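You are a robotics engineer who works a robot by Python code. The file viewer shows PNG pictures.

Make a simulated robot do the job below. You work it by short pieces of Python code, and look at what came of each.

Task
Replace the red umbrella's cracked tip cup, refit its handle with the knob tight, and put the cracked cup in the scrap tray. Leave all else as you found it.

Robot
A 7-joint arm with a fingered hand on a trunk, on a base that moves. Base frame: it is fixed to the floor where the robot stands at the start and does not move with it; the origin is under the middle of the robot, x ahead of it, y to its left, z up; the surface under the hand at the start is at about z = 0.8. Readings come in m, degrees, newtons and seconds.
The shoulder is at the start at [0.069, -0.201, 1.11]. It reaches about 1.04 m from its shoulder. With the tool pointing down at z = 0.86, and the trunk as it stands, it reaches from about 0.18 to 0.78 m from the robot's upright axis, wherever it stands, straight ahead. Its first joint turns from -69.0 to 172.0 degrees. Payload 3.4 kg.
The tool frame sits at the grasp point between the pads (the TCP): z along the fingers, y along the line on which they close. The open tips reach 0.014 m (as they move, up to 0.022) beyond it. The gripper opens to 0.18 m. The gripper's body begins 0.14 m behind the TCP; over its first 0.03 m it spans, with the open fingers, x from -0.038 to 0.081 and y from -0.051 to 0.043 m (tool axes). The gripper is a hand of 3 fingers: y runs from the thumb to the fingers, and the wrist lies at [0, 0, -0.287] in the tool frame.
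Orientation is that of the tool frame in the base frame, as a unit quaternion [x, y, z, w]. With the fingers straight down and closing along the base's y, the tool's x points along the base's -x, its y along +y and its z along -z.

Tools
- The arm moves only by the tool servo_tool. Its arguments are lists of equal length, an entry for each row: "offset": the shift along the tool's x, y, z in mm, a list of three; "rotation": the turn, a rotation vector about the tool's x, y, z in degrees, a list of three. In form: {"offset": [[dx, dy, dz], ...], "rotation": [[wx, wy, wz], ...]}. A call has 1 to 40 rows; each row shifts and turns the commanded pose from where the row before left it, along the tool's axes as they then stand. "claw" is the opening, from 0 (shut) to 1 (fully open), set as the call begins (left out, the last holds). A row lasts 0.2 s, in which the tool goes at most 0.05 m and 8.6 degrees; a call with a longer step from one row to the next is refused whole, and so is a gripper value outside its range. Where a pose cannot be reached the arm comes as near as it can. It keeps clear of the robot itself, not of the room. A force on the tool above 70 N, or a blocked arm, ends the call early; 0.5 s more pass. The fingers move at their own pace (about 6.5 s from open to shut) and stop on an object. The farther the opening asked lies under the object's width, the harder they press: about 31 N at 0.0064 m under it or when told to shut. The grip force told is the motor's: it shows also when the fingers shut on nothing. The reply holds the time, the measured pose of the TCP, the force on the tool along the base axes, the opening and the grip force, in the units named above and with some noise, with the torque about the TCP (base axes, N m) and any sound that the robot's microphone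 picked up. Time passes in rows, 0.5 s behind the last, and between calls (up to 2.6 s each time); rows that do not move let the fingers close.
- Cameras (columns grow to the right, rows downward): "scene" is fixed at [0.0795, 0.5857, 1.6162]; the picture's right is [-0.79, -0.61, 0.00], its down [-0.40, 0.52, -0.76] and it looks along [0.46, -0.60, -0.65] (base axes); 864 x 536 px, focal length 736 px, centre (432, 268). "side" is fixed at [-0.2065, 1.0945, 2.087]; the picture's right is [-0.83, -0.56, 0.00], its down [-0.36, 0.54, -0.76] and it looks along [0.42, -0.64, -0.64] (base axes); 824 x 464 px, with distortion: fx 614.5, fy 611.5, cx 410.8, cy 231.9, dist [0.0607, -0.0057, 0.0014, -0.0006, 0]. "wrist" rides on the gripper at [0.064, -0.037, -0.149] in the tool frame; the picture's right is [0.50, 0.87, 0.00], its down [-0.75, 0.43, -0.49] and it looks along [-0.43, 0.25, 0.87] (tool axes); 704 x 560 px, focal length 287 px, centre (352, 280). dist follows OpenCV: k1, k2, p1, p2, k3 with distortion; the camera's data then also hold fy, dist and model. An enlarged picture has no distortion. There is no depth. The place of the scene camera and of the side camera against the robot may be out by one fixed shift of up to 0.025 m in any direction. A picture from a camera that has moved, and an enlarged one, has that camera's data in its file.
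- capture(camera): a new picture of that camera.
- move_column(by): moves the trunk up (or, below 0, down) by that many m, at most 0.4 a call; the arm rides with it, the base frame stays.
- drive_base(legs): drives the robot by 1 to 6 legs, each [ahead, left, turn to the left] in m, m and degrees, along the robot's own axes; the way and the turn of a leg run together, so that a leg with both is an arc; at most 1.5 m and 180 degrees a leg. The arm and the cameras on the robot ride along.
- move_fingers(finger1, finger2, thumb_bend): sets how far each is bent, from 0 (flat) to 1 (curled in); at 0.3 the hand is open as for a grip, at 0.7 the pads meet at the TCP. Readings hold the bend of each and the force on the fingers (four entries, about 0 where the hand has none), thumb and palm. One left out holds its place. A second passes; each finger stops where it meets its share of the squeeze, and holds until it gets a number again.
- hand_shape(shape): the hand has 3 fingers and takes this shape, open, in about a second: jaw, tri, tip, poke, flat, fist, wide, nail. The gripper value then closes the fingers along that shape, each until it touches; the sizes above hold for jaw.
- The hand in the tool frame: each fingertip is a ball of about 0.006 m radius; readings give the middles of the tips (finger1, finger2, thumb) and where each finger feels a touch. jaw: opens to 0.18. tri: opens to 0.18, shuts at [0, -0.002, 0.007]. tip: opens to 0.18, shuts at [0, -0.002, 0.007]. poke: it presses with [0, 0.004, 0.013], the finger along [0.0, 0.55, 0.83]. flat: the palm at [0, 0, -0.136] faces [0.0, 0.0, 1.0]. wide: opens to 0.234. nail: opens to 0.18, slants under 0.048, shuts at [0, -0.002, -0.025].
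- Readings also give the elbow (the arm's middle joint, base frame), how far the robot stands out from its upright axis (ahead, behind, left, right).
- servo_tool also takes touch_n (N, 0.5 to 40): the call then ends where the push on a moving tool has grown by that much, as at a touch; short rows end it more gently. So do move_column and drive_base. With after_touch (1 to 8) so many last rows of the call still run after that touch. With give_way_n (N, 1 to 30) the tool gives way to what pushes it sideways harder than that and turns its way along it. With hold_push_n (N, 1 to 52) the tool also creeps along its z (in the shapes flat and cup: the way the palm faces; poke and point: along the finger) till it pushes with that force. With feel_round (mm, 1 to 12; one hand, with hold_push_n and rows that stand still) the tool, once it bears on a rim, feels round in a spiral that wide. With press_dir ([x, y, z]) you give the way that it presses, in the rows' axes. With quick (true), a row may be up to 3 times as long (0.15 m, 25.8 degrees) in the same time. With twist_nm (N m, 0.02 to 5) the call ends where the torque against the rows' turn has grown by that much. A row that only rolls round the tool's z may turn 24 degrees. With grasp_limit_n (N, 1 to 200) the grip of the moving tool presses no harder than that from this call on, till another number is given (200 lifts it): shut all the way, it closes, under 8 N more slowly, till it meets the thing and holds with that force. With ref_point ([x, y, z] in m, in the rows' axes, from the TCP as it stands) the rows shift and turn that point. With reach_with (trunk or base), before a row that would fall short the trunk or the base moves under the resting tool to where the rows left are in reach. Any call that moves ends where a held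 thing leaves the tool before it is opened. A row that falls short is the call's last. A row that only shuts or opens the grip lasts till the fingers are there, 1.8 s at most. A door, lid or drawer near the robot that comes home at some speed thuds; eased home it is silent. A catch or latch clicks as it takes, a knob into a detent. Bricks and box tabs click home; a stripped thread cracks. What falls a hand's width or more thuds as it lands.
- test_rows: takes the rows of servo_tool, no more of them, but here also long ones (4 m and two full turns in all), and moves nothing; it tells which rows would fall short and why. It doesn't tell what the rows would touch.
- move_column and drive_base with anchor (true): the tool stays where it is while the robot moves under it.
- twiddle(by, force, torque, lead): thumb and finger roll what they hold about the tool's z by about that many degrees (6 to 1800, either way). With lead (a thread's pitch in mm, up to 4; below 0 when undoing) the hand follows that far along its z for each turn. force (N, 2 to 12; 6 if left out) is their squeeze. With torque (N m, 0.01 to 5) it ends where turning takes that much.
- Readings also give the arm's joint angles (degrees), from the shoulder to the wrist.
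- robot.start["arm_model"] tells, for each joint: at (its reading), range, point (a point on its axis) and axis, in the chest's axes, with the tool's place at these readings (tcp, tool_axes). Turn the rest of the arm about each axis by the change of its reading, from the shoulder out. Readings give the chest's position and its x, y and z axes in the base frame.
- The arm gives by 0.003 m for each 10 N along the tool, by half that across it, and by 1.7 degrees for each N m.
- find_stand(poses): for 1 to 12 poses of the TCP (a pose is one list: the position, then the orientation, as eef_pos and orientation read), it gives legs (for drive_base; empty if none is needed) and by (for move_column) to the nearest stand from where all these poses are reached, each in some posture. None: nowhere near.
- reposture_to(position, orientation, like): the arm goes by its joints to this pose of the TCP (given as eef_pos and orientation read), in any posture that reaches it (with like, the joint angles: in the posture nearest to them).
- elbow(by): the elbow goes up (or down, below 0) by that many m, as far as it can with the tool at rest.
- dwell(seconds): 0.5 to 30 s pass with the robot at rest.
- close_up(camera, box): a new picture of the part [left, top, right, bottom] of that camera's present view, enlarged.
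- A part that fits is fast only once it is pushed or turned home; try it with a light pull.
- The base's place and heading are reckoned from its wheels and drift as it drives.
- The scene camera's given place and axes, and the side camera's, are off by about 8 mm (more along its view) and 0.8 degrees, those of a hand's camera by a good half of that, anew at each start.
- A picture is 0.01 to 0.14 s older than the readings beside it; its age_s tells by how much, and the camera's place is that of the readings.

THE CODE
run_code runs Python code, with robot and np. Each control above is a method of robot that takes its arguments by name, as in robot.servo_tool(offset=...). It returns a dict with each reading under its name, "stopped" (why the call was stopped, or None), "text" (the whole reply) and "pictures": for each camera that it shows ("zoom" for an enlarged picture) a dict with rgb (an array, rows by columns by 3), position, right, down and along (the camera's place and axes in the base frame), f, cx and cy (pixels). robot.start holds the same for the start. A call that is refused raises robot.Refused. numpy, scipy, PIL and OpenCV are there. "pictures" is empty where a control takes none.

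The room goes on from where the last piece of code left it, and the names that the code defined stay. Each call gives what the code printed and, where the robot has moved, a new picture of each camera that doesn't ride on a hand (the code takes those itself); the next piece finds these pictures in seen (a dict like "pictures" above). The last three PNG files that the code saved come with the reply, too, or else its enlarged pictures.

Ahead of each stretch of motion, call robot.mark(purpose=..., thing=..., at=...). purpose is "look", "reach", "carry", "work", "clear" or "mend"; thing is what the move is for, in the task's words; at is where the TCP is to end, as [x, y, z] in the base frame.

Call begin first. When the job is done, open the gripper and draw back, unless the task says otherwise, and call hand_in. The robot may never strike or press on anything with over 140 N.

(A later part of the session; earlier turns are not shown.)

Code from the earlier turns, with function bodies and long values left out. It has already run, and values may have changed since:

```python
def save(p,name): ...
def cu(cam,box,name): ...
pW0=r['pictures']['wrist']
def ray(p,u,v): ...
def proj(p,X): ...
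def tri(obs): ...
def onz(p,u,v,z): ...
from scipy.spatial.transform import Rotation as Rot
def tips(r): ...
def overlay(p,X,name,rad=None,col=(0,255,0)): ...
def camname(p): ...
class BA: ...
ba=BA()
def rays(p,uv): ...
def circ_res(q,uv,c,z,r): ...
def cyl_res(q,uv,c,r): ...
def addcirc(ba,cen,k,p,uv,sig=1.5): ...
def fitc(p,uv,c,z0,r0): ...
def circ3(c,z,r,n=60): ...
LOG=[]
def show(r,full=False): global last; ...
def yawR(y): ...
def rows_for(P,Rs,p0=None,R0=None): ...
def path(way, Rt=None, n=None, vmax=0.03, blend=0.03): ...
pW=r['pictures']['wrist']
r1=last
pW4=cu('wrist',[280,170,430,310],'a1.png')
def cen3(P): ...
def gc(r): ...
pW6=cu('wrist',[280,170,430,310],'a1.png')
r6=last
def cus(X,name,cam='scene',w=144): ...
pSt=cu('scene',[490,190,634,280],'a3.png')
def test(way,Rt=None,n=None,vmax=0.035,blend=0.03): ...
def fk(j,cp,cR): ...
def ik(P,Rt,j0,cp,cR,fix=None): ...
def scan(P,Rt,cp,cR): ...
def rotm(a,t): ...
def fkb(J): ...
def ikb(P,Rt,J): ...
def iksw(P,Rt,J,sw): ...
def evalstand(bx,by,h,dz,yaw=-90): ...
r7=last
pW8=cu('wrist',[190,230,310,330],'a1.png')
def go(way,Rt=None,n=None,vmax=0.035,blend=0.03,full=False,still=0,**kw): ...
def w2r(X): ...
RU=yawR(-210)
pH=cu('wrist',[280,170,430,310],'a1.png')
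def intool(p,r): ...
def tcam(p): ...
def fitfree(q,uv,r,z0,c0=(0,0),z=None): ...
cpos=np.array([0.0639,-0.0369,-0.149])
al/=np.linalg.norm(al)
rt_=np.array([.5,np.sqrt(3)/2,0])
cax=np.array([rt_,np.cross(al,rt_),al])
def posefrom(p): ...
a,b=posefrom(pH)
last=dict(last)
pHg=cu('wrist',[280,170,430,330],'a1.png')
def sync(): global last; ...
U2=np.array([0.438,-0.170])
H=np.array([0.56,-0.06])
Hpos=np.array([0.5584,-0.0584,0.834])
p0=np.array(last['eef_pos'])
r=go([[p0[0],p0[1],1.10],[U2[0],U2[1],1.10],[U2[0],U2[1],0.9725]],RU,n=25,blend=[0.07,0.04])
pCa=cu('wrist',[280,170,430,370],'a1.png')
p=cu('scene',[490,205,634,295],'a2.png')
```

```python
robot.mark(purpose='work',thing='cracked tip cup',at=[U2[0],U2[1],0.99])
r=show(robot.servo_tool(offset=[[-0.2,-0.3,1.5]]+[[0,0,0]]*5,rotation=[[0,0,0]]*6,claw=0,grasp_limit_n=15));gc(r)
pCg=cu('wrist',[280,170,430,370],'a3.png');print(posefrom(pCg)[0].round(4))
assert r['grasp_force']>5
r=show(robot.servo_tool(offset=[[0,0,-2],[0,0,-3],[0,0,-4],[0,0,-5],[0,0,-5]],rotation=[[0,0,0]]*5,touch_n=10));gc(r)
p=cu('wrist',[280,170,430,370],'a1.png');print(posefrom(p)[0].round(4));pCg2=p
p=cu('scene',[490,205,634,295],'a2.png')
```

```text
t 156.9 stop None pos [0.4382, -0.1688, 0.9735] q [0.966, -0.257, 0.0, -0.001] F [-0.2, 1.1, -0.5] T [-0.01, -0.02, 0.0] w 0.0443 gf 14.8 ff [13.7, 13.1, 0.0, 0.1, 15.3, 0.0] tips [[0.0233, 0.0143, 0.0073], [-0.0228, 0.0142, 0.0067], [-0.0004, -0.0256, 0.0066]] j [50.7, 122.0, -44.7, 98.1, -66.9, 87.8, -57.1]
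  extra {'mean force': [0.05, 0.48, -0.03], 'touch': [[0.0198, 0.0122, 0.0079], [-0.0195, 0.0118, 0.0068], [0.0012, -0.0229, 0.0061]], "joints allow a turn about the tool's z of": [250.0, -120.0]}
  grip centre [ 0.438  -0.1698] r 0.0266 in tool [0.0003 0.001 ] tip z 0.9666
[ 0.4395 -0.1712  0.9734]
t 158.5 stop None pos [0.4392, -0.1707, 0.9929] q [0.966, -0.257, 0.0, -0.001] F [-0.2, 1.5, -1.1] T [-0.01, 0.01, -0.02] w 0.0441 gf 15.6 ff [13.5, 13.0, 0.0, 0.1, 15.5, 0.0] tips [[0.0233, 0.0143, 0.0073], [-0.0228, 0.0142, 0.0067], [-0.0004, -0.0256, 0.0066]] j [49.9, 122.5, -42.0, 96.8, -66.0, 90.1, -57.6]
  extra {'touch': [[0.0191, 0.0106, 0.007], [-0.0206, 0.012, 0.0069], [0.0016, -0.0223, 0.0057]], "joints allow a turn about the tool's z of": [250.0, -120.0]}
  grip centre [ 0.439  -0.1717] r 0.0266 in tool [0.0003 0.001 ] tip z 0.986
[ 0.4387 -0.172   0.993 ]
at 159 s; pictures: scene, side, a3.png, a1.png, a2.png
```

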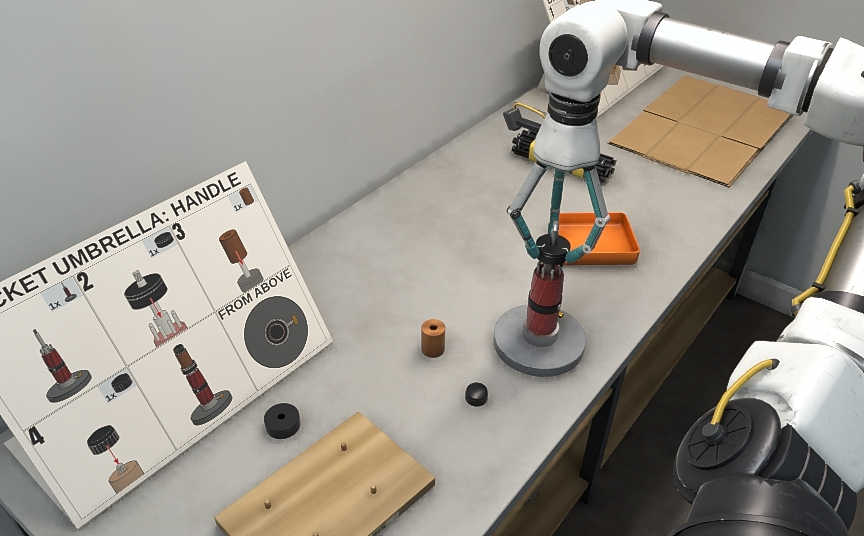

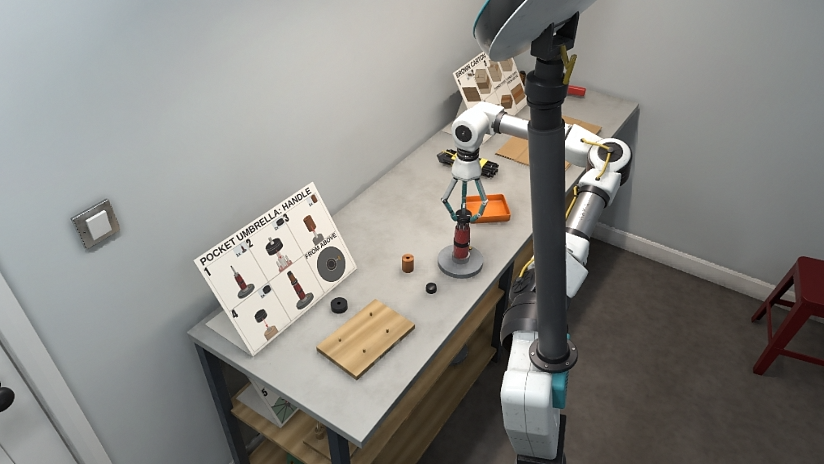

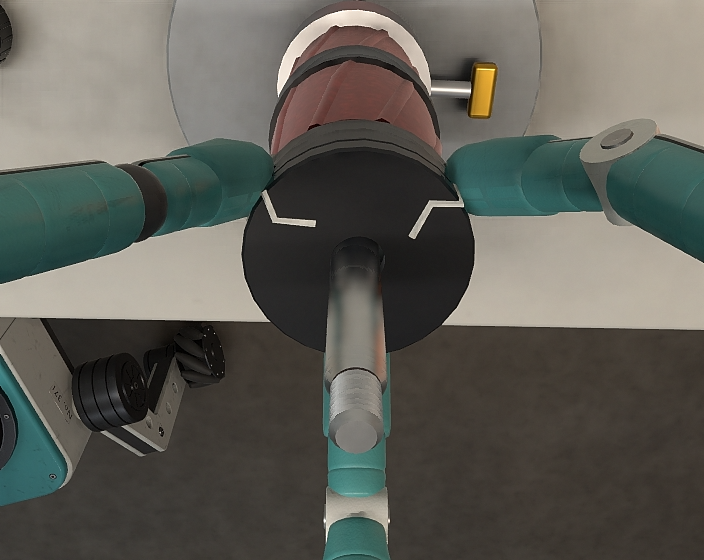

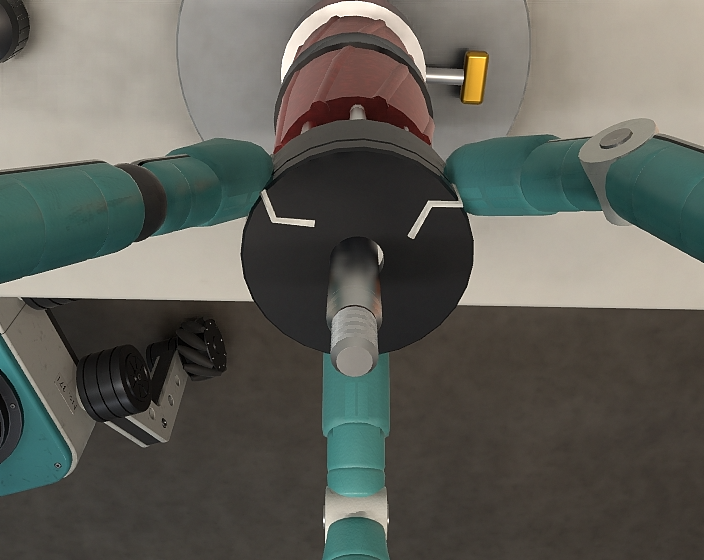

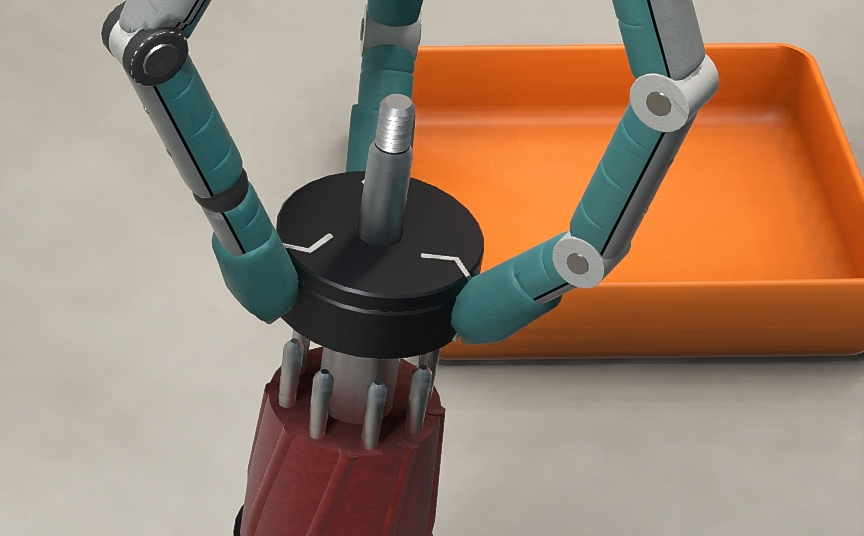

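```python
q=ba.cam(pW);cs=np.array([onz(q,*uv,0.826) for uv in [(49,34),(150,13),(203,156),(120,171)]]);print(cs.round(3),cs.mean(0),np.linalg.norm(cs-np.roll(cs,1,0),axis=1))
TR=cs.mean(0)[:2]+[0,0.002]
assert np.linalg.norm(TR-[0.492,-0.446])<0.01
sync();p0=np.array(last['eef_pos'])
robot.mark(purpose='carry',thing='cracked tip cup',at=[TR[0],TR[1],0.821])
r=go([[p0[0],p0[1]+0.001,1.095],[TR[0],TR[1],1.095],[TR[0],TR[1],0.829]],yawR(-225),n=28,blend=[0.03,0.12])
r=show(robot.servo_tool(offset=[[0,0,1.2]]*13,rotation=[[0,0,0]]*13,touch_n=2));gc(r)
p=cu('wrist',[200,110,510,400],'a1.png');print(posefrom(p)[0].round(4))
p=cus([TR[0],TR[1],0.83],'a2.png')
```

```text
[[ 0.471 -0.536  0.826]
 [ 0.399 -0.444  0.826]
 [ 0.509 -0.357  0.826]
 [ 0.582 -0.447  0.826]] [ 0.49010073 -0.44573085  0.826     ] [0.14203163 0.11703476 0.1404769  0.11632945]
t 165.4 stop None pos [0.4879, -0.4429, 0.8283] q [0.923, -0.385, -0.002, -0.002] F [-1.0, 0.4, -1.0] T [-0.03, 0.03, 0.02] w 0.0434 gf 14.9 ff [13.4, 12.3, 0.0, 0.0, 14.6, 0.0] tips [[0.0224, 0.0133, 0.0078], [-0.0226, 0.0136, 0.0079], [-0.0008, -0.027, 0.0071]] j [31.6, 101.0, -50.3, 39.6, -62.0, 80.9, -86.6]
  extra {'touch': [[0.0211, 0.0106, 0.0071], [-0.02, 0.0112, 0.0077], [0.001, -0.024, 0.0068]], "joints allow a turn about the tool's z of": [260.0, -80.0]}
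t 167.9 stop stopped in row 10: the force on the tool changed by as much as was asked; the commanded pose now lies on the row's line, as far along as the tool got pos [0.4881, -0.4419, 0.8194] q [0.923, -0.384, -0.002, -0.003] F [0.6, 1.5, 1.2] T [0.03, -0.05, 0.02] w 0.0434 gf 15.0 ff [13.8, 12.4, 0.0, 0.0, 15.2, 0.0] tips [[0.0236, 0.0123, 0.0067], [-0.0233, 0.0122, 0.0065], [-0.0003, -0.0282, 0.0069]] j [31.8, 100.5, -51.4, 39.7, -61.3, 80.0, -86.7]
  extra {'touch': [[0.0217, 0.0095, 0.0069], [-0.0202, 0.0113, 0.0076], [0.001, -0.0238, 0.0064]], "joints allow a turn about the tool's z of": [260.0, -80.0], 'stopped in row 10': "the force on the tool changed by as much as was asked; the commanded pose now lies on the row's line, as far along as the tool got"}
  grip centre [ 0.4891 -0.4411] r 0.027 in tool [ 0.0002 -0.0012] tip z 0.8127
[ 0.4881 -0.4416  0.8201]
at 168 s; pictures: scene, side, a1.png, a2.png
```

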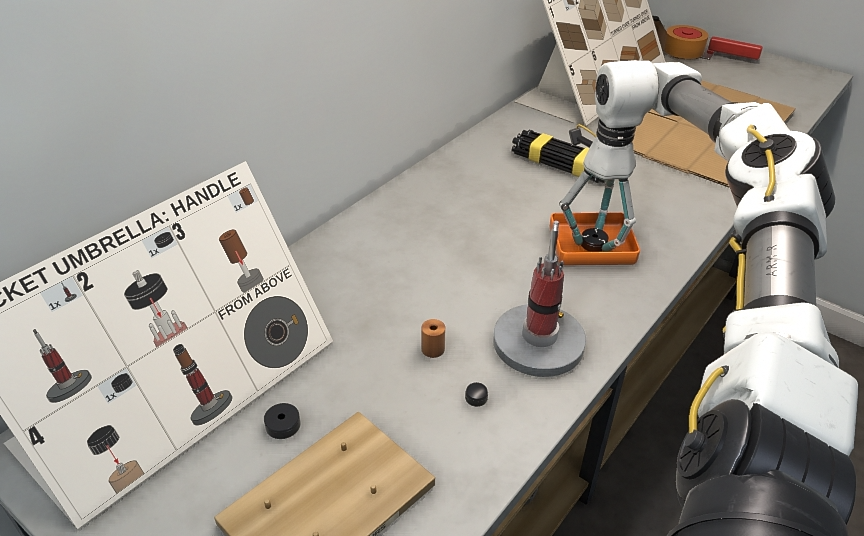

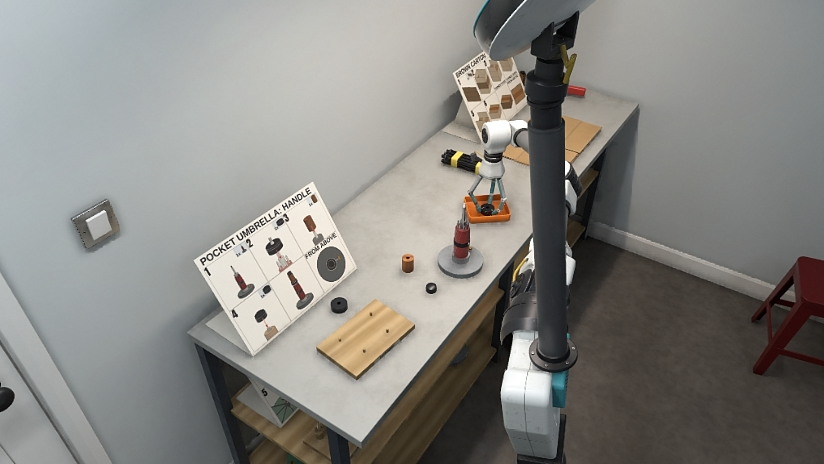

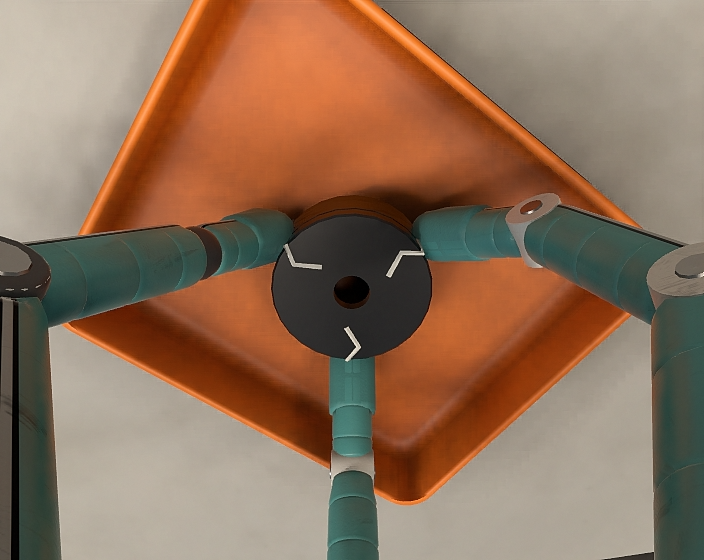

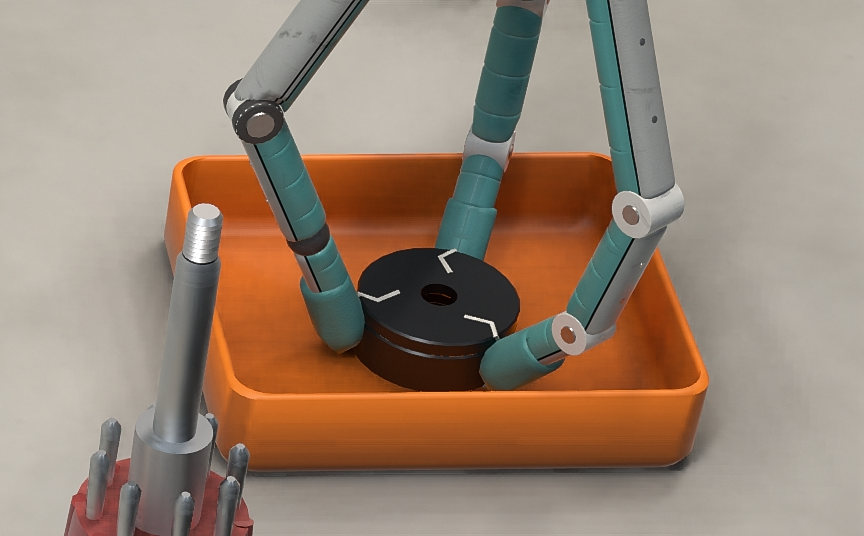

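```python
robot.mark(purpose='clear',thing='cracked tip cup',at=[TR[0],TR[1],0.88])
r=show(robot.servo_tool(offset=[[0,0,0]],rotation=[[0,0,0]],claw=0.30))
sync();p0=np.array(last['eef_pos'])
C2=np.array([0.635,0.1835])
robot.mark(purpose='reach',thing='new tip cup',at=[C2[0],C2[1],0.818])
r=go([[p0[0],p0[1],0.95],[0.585,-0.19,1.0],[C2[0],C2[1],0.96],[C2[0],C2[1],0.855]],yawR(-90),n=32,blend=[0.07,0.15,0.06],claw=0.345)
pN=cu('wrist',[280,150,430,310],'a1.png');print(posefrom(pN)[0].round(4))
p=cus([C2[0],C2[1],0.83],'a2.png')
```

```text
t 169.0 stop None pos [0.4883, -0.4432, 0.8187] q [0.923, -0.385, -0.002, -0.002] F [-0.1, -0.6, -0.1] T [0.02, 0.03, -0.01] w 0.0536 gf 0.1 ff [0.1, 0.0, 0.0, 0.0, 0.1, 0.0] tips [[0.0281, 0.0158, 0.0066], [-0.0286, 0.0163, 0.0072], [-0.0002, -0.0328, 0.0069]] j [31.7, 100.5, -51.4, 39.7, -61.4, 80.0, -86.7]
  extra {'mean force': [-0.16, 0.07, 0.96], "joints allow a turn about the tool's z of": [260.0, -80.0]}
t 176.5 stop None pos [0.636, 0.1847, 0.8531] q [0.709, 0.705, -0.003, 0.001] F [0.7, -0.7, 0.4] T [0.0, -0.01, -0.03] w 0.0622 gf 0.0 ff [0.1, 0.1, 0.0, 0.1, 0.1, 0.1] tips [[0.0324, 0.0182, 0.0074], [-0.0322, 0.0189, 0.007], [0.0001, -0.0369, 0.007]] j [-41.4, 135.7, 30.5, 84.5, -58.0, 66.7, -143.1]
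  extra {"joints allow a turn about the tool's z of": [320.0, -30.0]}
[0.6346 0.1843 0.8536]
at 177 s; pictures: scene, side, a1.png, a2.png
```

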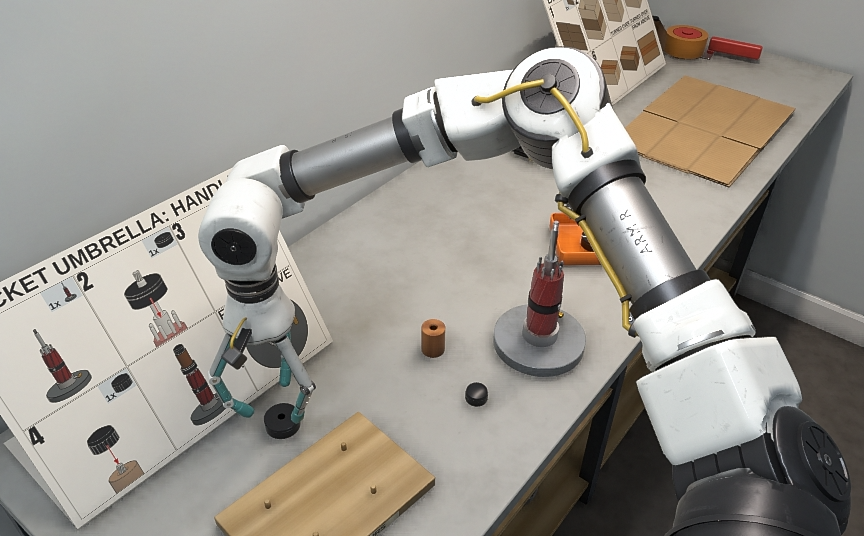

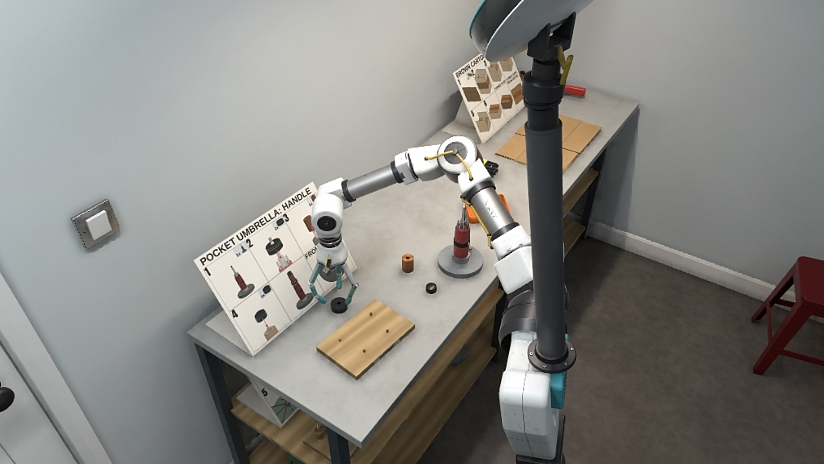

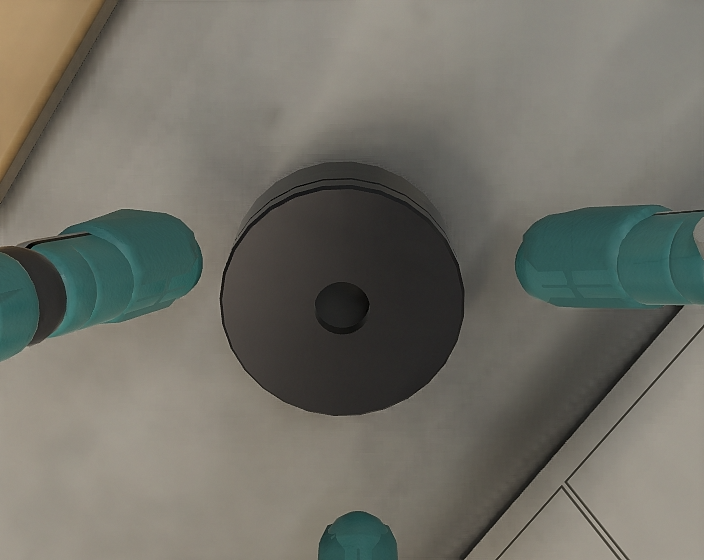

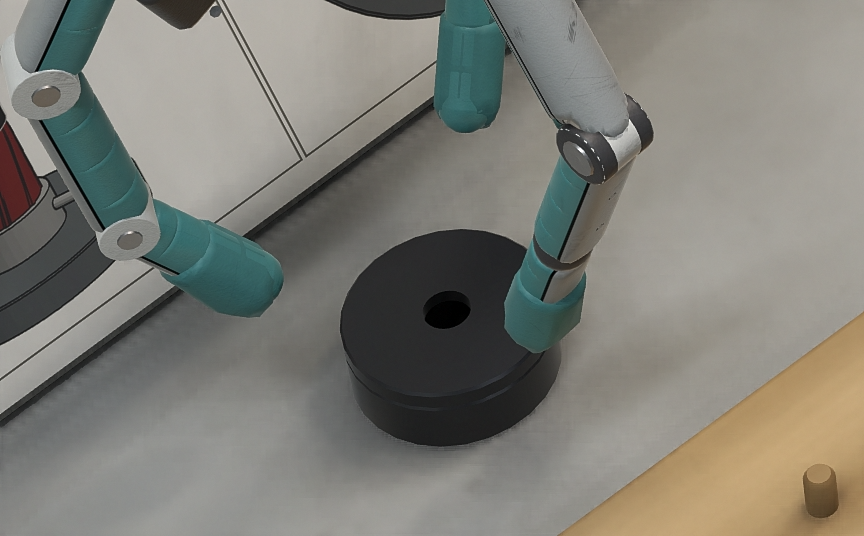

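```python
print('held old cup',fitfree(tcam(pCg2),[(241,250),(473,252),(357,148),(310,345),(405,345)],0.0238,0.0))
print('new cup',fitfree(tcam(pN),[(220,302),(464,305),(342,185),(342,415)],0.0238,0.035))
s=onz(tcam(pN),342,308,0.0352);print(s.round(4));sync();print(last['eef_pos'],np.array(last['eef_pos'])+Rot.from_quat(last['orientation']).apply(s))
```

```text
held old cup (array([-0.001 ,  0.0021, -0.0021]), array([ 1.1,  0.9, -0.9, -0.8, -0.3]))
new cup (array([-0.0012, -0.0014,  0.033 ]), array([ 0.2,  0.2, -0.2, -0.2]))
[-0.0021 -0.0009  0.0352]
[0.63527856 0.18450253 0.85336191] [0.63431921 0.1822013  0.81817535]
at 177 s; pictures: none, as the robot has not moved
```

```python
C2=np.array([0.634,0.1828])
robot.mark(purpose='reach',thing='new tip cup',at=[C2[0],C2[1],0.817])
r=go([[C2[0],C2[1],0.84],[C2[0],C2[1],0.817]],yawR(-90),n=7,claw=0.325)
r=show(robot.servo_tool(offset=[[0,0,0]]*5,rotation=[[0,0,0]]*5,claw=0,grasp_limit_n=15));gc(r)
pNg=cu('wrist',[280,170,430,370],'a1.png');print(posefrom(pNg)[0].round(4))
p=cus([C2[0],C2[1],0.83],'a2.png')
```

```text
t 178.3 stop None pos [0.6353, 0.1828, 0.8179] q [0.706, 0.708, 0.002, 0.001] F [0.6, 0.3, 0.8] T [0.01, 0.0, 0.01] w 0.0589 gf 0.1 ff [0.0, 0.0, 0.0, 0.0, 0.1, 0.0] tips [[0.0298, 0.0178, 0.0064], [-0.0314, 0.0182, 0.0069], [0.0005, -0.0356, 0.0074]] j [-44.4, 135.3, 29.9, 85.2, -59.3, 62.7, -143.2]
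  extra {"joints allow a turn about the tool's z of": [320.0, -30.0]}
t 180.3 stop None pos [0.6356, 0.1819, 0.8156] q [0.706, 0.708, 0.002, 0.001] F [0.4, -0.7, -0.3] T [0.03, 0.01, 0.05] w 0.0429 gf 15.2 ff [13.9, 13.0, 0.1, 0.1, 14.9, 0.1] tips [[0.0232, 0.0148, 0.0075], [-0.0207, 0.013, 0.0074], [-0.0001, -0.0276, 0.0066]] j [-44.5, 135.2, 29.8, 85.2, -59.3, 62.6, -143.2]
  extra {'mean force': [0.11, 0.14, 0.12], 'touch': [[0.0213, 0.013, 0.0069], [-0.0178, 0.0105, 0.0074], [0.0013, -0.0234, 0.0071]], "joints allow a turn about the tool's z of": [320.0, -30.0]}
  grip centre [0.6345 0.1838] r 0.0266 in tool [ 0.0019 -0.0011] tip z 0.8084
[0.6352 0.1828 0.8164]
at 180 s; pictures: scene, side, a1.png, a2.png
```

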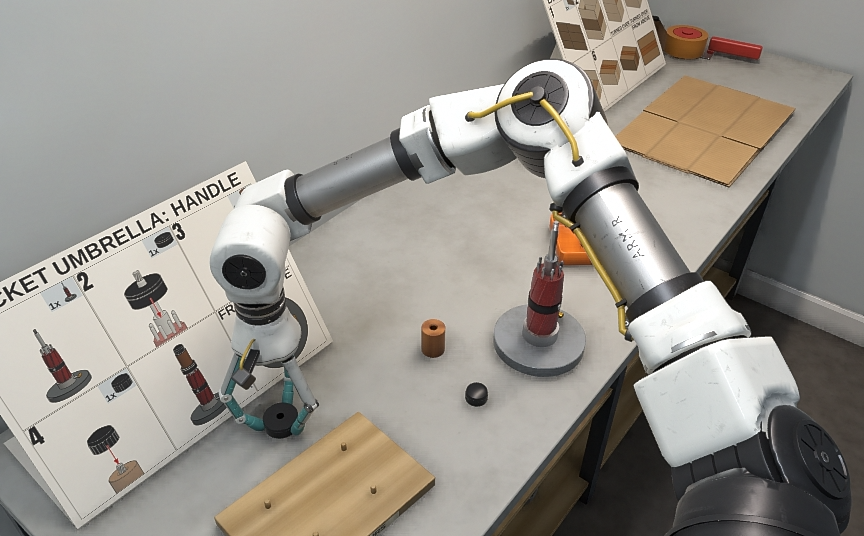

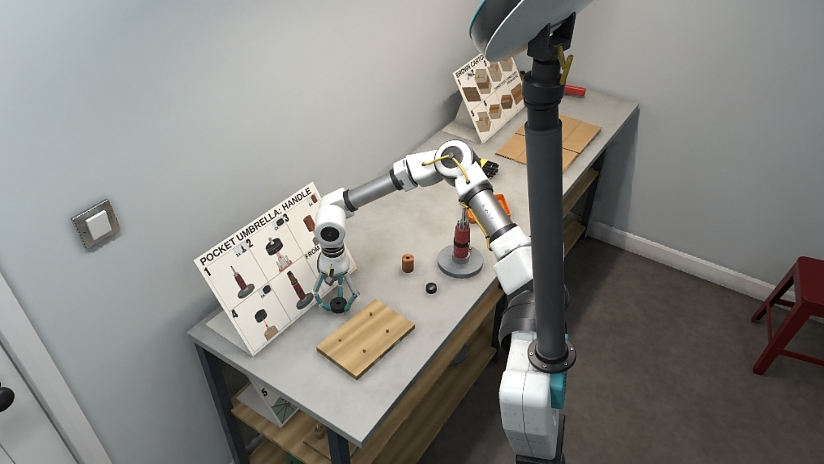

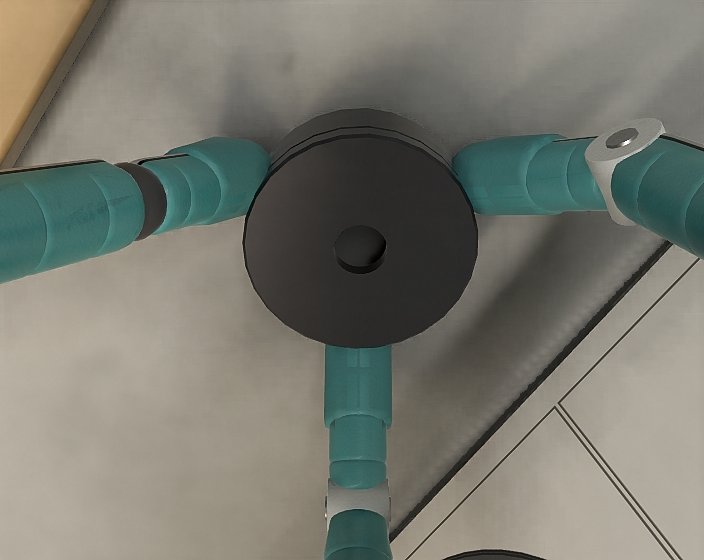

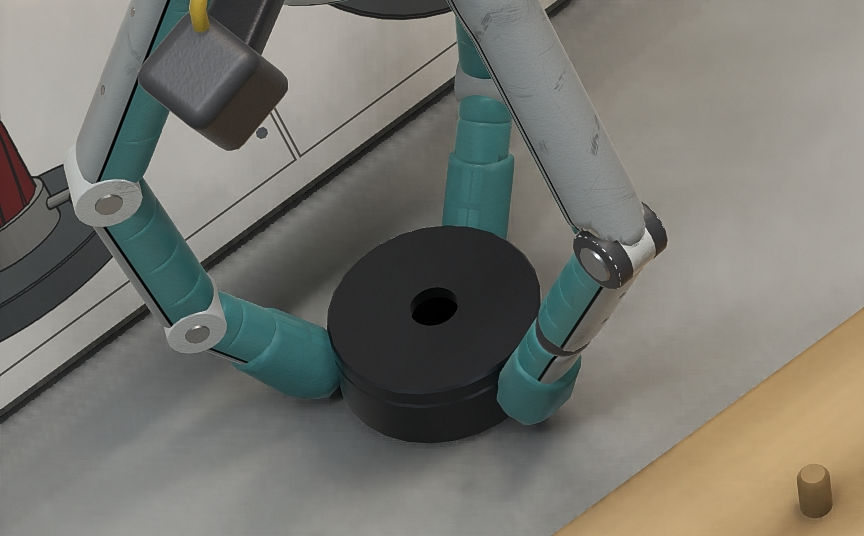

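```python
sync();p0=np.array(last['eef_pos'])
U2=np.array([0.4385,-0.1703])
robot.mark(purpose='carry',thing='new tip cup',at=[U2[0],U2[1],1.058])
r=go([[p0[0],p0[1],0.93],[0.53,-0.02,1.09],[U2[0],U2[1],1.10],[U2[0],U2[1],1.058]],RU,n=30,blend=[0.07,0.1,0.035],still=2)
pA=cu('wrist',[280,170,430,370],'a1.png');print(posefrom(pA)[0].round(4));gc(r)
pA2=cu('scene',[490,185,634,275],'a2.png')
pA3=cu('side',[400,170,537,247],'a3.png')
```

```text
t 186.8 stop None pos [0.438, -0.1706, 1.0603] q [0.967, -0.255, -0.003, 0.002] F [1.0, -0.8, -0.3] T [-0.01, -0.01, 0.0] w 0.0433 gf 15.2 ff [15.0, 12.8, 0.0, 0.1, 15.0, 0.0] tips [[0.0232, 0.0148, 0.0075], [-0.0211, 0.013, 0.0057], [-0.0001, -0.0276, 0.0066]] j [44.1, 125.9, -32.9, 91.3, -61.3, 96.1, -60.4]
  extra {'mean force': [0.3, -0.07, -0.58], 'touch': [[0.0208, 0.0134, 0.0074], [-0.0189, 0.0116, 0.0075], [0.0009, -0.0223, 0.0049]], "joints allow a turn about the tool's z of": [250.0, -110.0]}
[ 0.4385 -0.1711  1.0597]
  grip centre [ 0.4399 -0.1706] r 0.0267 in tool [ 0.0017 -0.001 ] tip z 1.0537
at 187 s; pictures: scene, side, a1.png, a2.png, a3.png
```

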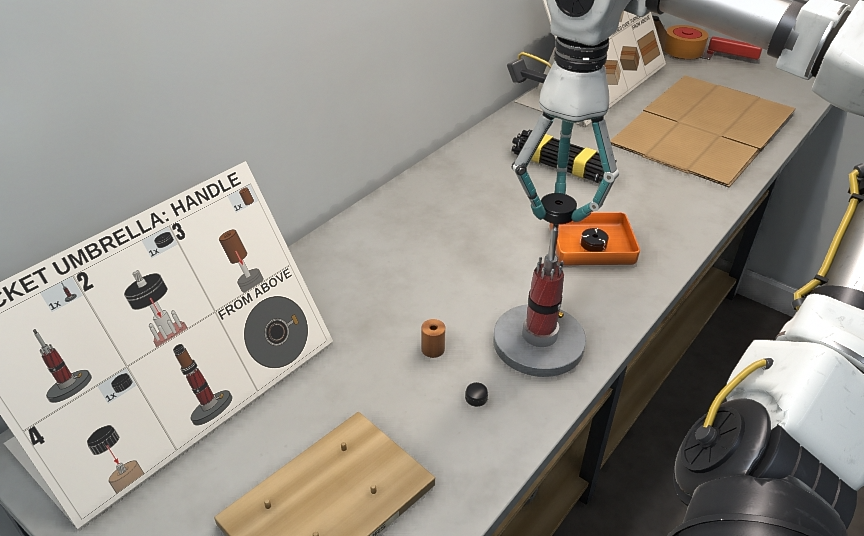

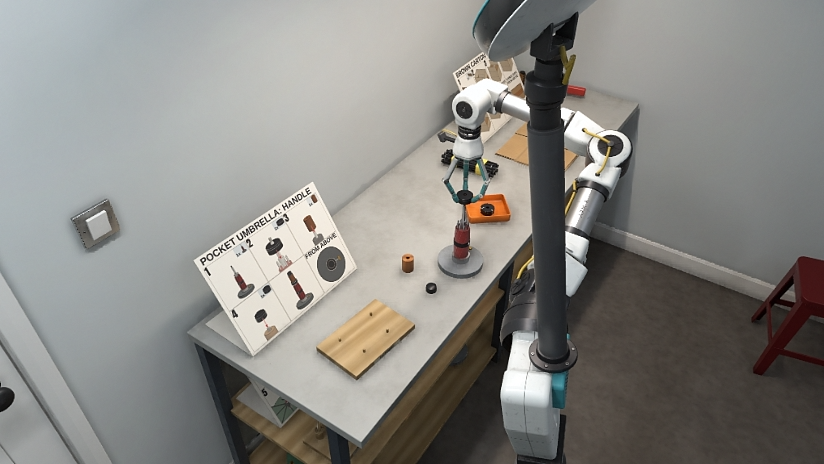

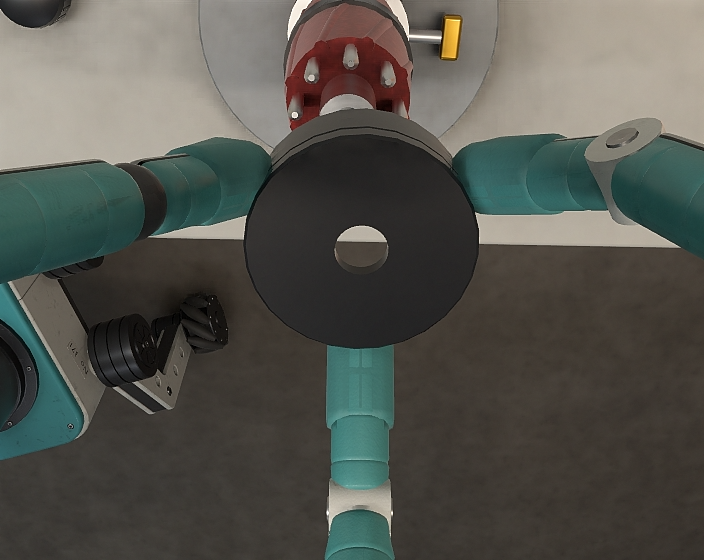

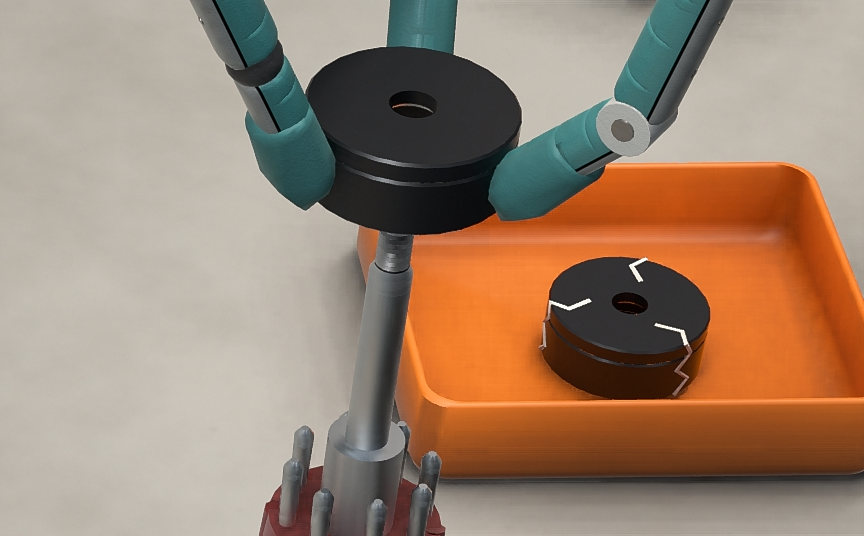

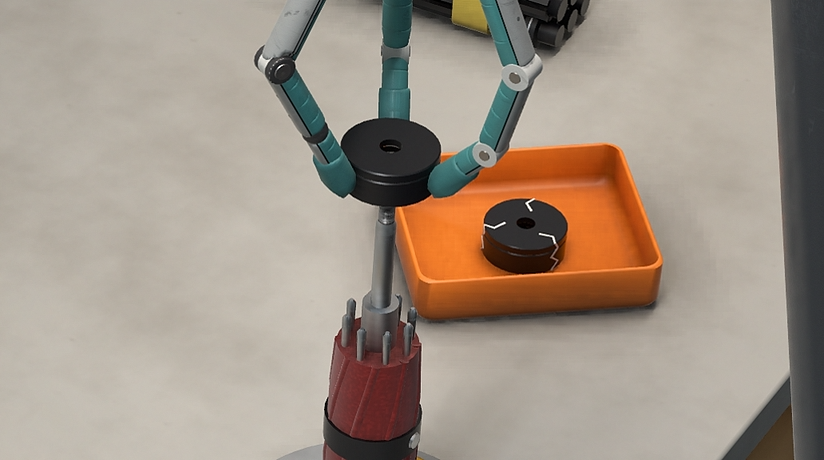

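```python
def misalign(pw,axis_px,axis_z,obj_px,obj_z,ps,obj_px_s):
    qw=ba.cam(pw);A=onz(qw,*axis_px,axis_z);B=onz(qw,*obj_px,obj_z)
    v=B[:2]-qw['position'][:2];n1=np.array([-v[1],v[0]]);n1/=np.linalg.norm(n1);d1=(B-A)[:2]@n1
    qs=ba.cam(ps);Bs=onz(qs,*obj_px_s,obj_z);As=onz(ba.cam(pSt),397.5,191,1.0328)
    v=Bs[:2]-qs['position'][:2];n2=np.array([-v[1],v[0]]);n2/=np.linalg.norm(n2);d2=(Bs-As)[:2]@n2
    e=np.linalg.solve(np.array([n1,n2]),[d1,d2]);print('wrist only',((B-A)[:2]*1000).round(1),'scene only',((Bs-As)[:2]*1000).round(1),'both',(e*1000).round(1),'axis',A.round(4));return e
e=misalign(pA,(348,117),0.971,(361,249),1.0615,pA2,(413,104))
```

```text
wrist only [-1. -3.] scene only [ 2.5 -4.4] both [ 1.9 -2.9] axis [ 0.4396 -0.1702  0.971 ]
at 187 s; pictures: none, as the robot has not moved
```

```python
sync();p0=np.array(last['eef_pos']);tg=p0[:2]-e;print(p0,tg)
robot.mark(purpose='carry',thing='new tip cup',at=[tg[0],tg[1],0.973])
r=go([[tg[0],tg[1],1.050],[tg[0],tg[1],1.0395]],RU,n=6,still=1)
pA=cu('wrist',[280,170,430,370],'a1.png');print(posefrom(pA)[0].round(4));gc(r)
pA2=cu('scene',[490,185,634,275],'a2.png')
```

```text
[ 0.43825668 -0.17085941  1.06000058] [ 0.4363995  -0.16794097]
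t 188.4 stop None pos [0.4371, -0.1696, 1.0384] q [0.965, -0.261, -0.001, -0.001] F [-0.4, 0.6, -0.6] T [0.01, 0.03, -0.02] w 0.0433 gf 15.0 ff [14.8, 12.9, 0.0, 0.0, 15.0, 0.0] tips [[0.0232, 0.0148, 0.0075], [-0.0211, 0.013, 0.0057], [-0.0001, -0.0276, 0.0066]] j [46.2, 125.3, -36.1, 93.8, -62.0, 93.7, -59.0]
  extra {'touch': [[0.0211, 0.0129, 0.007], [-0.018, 0.012, 0.0076], [0.0008, -0.0228, 0.0061]], "joints allow a turn about the tool's z of": [250.0, -120.0]}
[ 0.4378 -0.1682  1.0378]
  grip centre [ 0.439  -0.1696] r 0.0267 in tool [ 0.0017 -0.001 ] tip z 1.0318
at 188 s; pictures: scene, side, a1.png, a2.png
```

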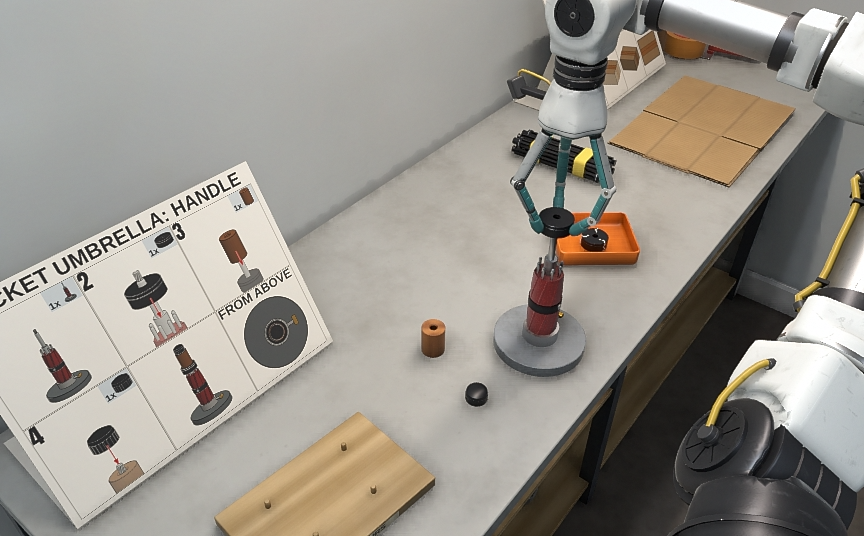

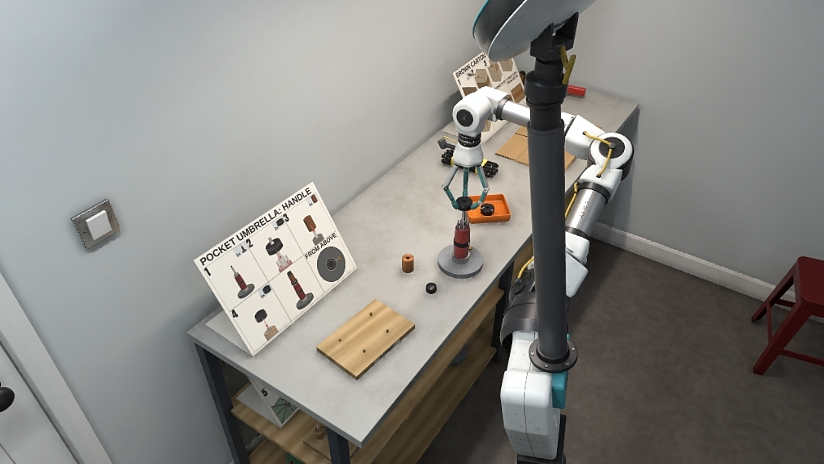

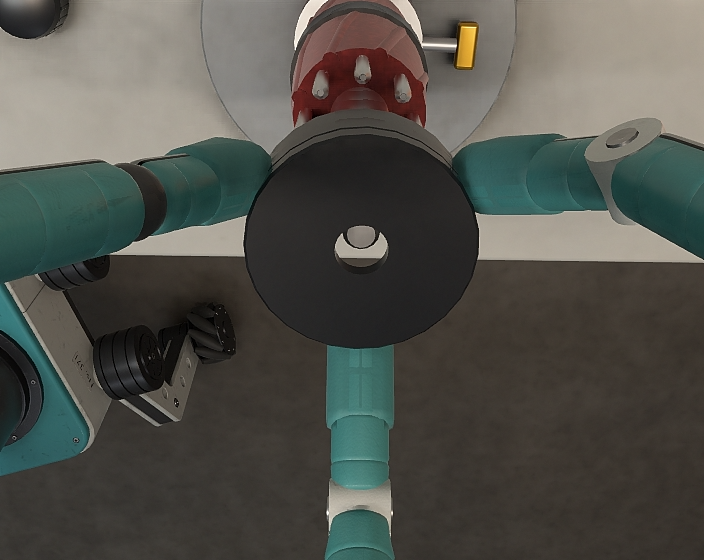

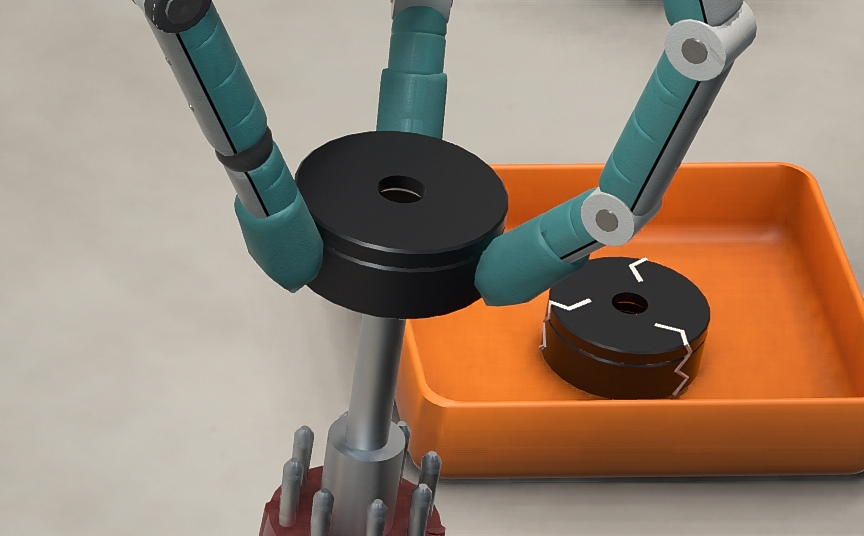

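```python
def down(steps,**kw):
    R=Rot.from_quat(last['orientation']);v=R.inv().apply([0,0,-1.])
    return show(robot.servo_tool(offset=[(v*s).tolist() for s in steps],rotation=[[0,0,0]]*len(steps),**kw))
robot.mark(purpose='work',thing='new tip cup',at=[tg[0],tg[1],0.972])
r=down([2]*5+[3]*5+[4.5]*7+[3,2]+[1.3]*8,touch_n=4)
pA=cu('wrist',[280,170,430,370],'a1.png');print(posefrom(pA)[0].round(4));gc(r)
pA2=cu('scene',[490,205,634,295],'a2.png')
```

```text
t 194.1 stop stopped in row 26: the force on the tool changed by as much as was asked; the commanded pose now lies on the row's line, as far along as the tool got pos [0.4366, -0.1681, 0.9707] q [0.966, -0.26, -0.001, -0.001] F [-2.4, -0.8, 1.9] T [-0.01, -0.05, -0.02] w 0.0434 gf 15.3 ff [16.0, 14.1, 0.0, 0.1, 14.3, 0.0] tips [[0.0232, 0.0148, 0.0075], [-0.0208, 0.0125, 0.0067], [0.0, -0.0261, 0.006]] j [49.1, 123.3, -44.8, 98.6, -65.4, 86.2, -57.3]
  extra {'touch': [[0.0205, 0.0124, 0.0069], [-0.0188, 0.0117, 0.0072], [0.0013, -0.0234, 0.0064]], "joints allow a turn about the tool's z of": [250.0, -120.0], 'stopped in row 26': "the force on the tool changed by as much as was asked; the commanded pose now lies on the row's line, as far along as the tool got"}
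[ 0.4375 -0.169   0.9715]
  grip centre [ 0.4383 -0.1689] r 0.026 in tool [ 0.0019 -0.0002] tip z 0.964
at 194 s; pictures: scene, side, a1.png, a2.png
```

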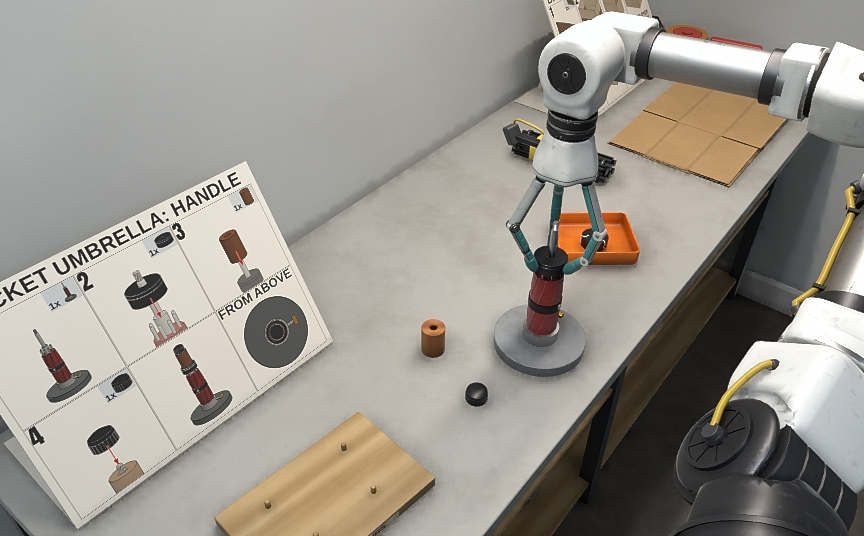

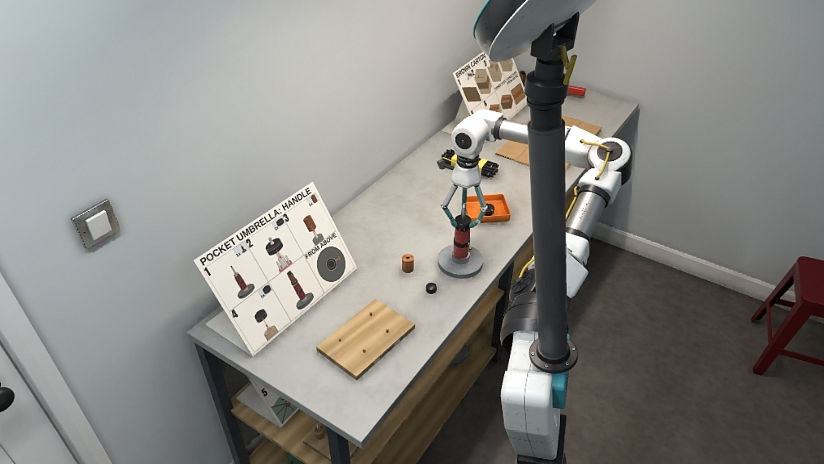

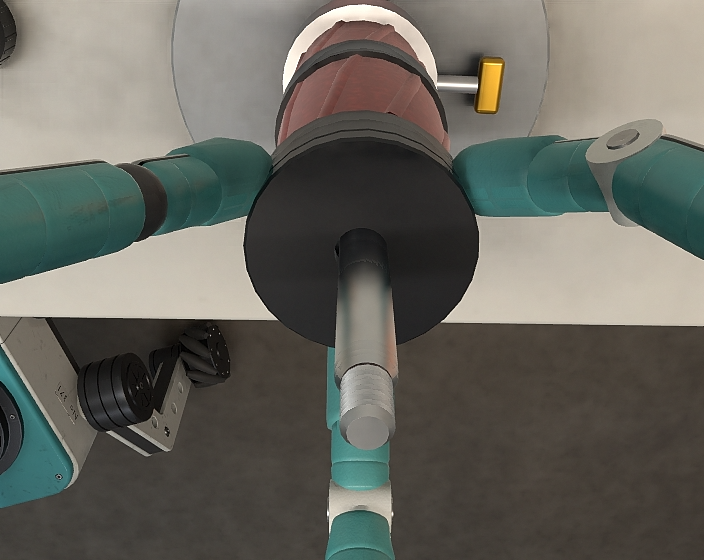

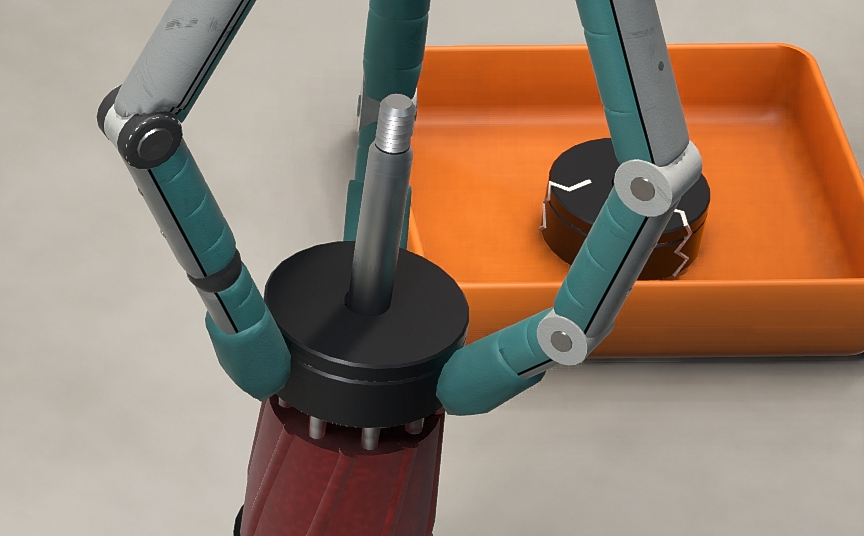

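```python
robot.mark(purpose='clear',thing='new tip cup',at=[tg[0],tg[1],1.07])
r=show(robot.servo_tool(offset=[[0,0,0]],rotation=[[0,0,0]],claw=0.31))
sync();p0=np.array(last['eef_pos'])
robot.mark(purpose='reach',thing='handle',at=Hpos.tolist())
r=go([[p0[0],p0[1],1.095],[Hpos[0]+.001,Hpos[1]-.0005,1.095],[Hpos[0]+.001,Hpos[1]-.0005,0.832]],RU,n=26,blend=[0.035,0.06])
pA=cu('wrist',[280,170,430,330],'a1.png');print(posefrom(pA)[0].round(4))
p=cus([H[0],H[1],0.83],'a2.png')
pA2=cu('scene',[490,205,634,295],'a3.png')
```

```text
t 195.4 stop None pos [0.4368, -0.1678, 0.9703] q [0.966, -0.26, -0.002, -0.002] F [0.3, -0.2, -0.9] T [0.01, 0.01, 0.01] w 0.0554 gf 0.1 ff [0.0, 0.0, 0.1, 0.0, 0.0, 0.1] tips [[0.0305, 0.017, 0.0071], [-0.0294, 0.0167, 0.007], [0.0002, -0.0336, 0.0072]] j [49.1, 123.3, -44.9, 98.6, -65.4, 86.1, -57.3]
  extra {'mean force': [-0.69, -0.47, 0.95], "joints allow a turn about the tool's z of": [250.0, -120.0]}
t 201.1 stop None pos [0.5602, -0.0585, 0.834] q [0.966, -0.26, 0.002, -0.002] F [0.1, 1.1, -0.2] T [-0.02, 0.03, -0.02] w 0.0553 gf 0.1 ff [0.0, 0.0, 0.0, 0.0, 0.0, 0.0] tips [[0.0305, 0.017, 0.0071], [-0.0294, 0.0167, 0.007], [0.0002, -0.0342, 0.0077]] j [-2.5, 114.4, -10.7, 93.6, -66.1, 66.3, -43.3]
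  extra {"joints allow a turn about the tool's z of": [250.0, -130.0]}
[ 0.5611 -0.0598  0.8328]
at 201 s; pictures: scene, side, a1.png, a2.png, a3.png
```

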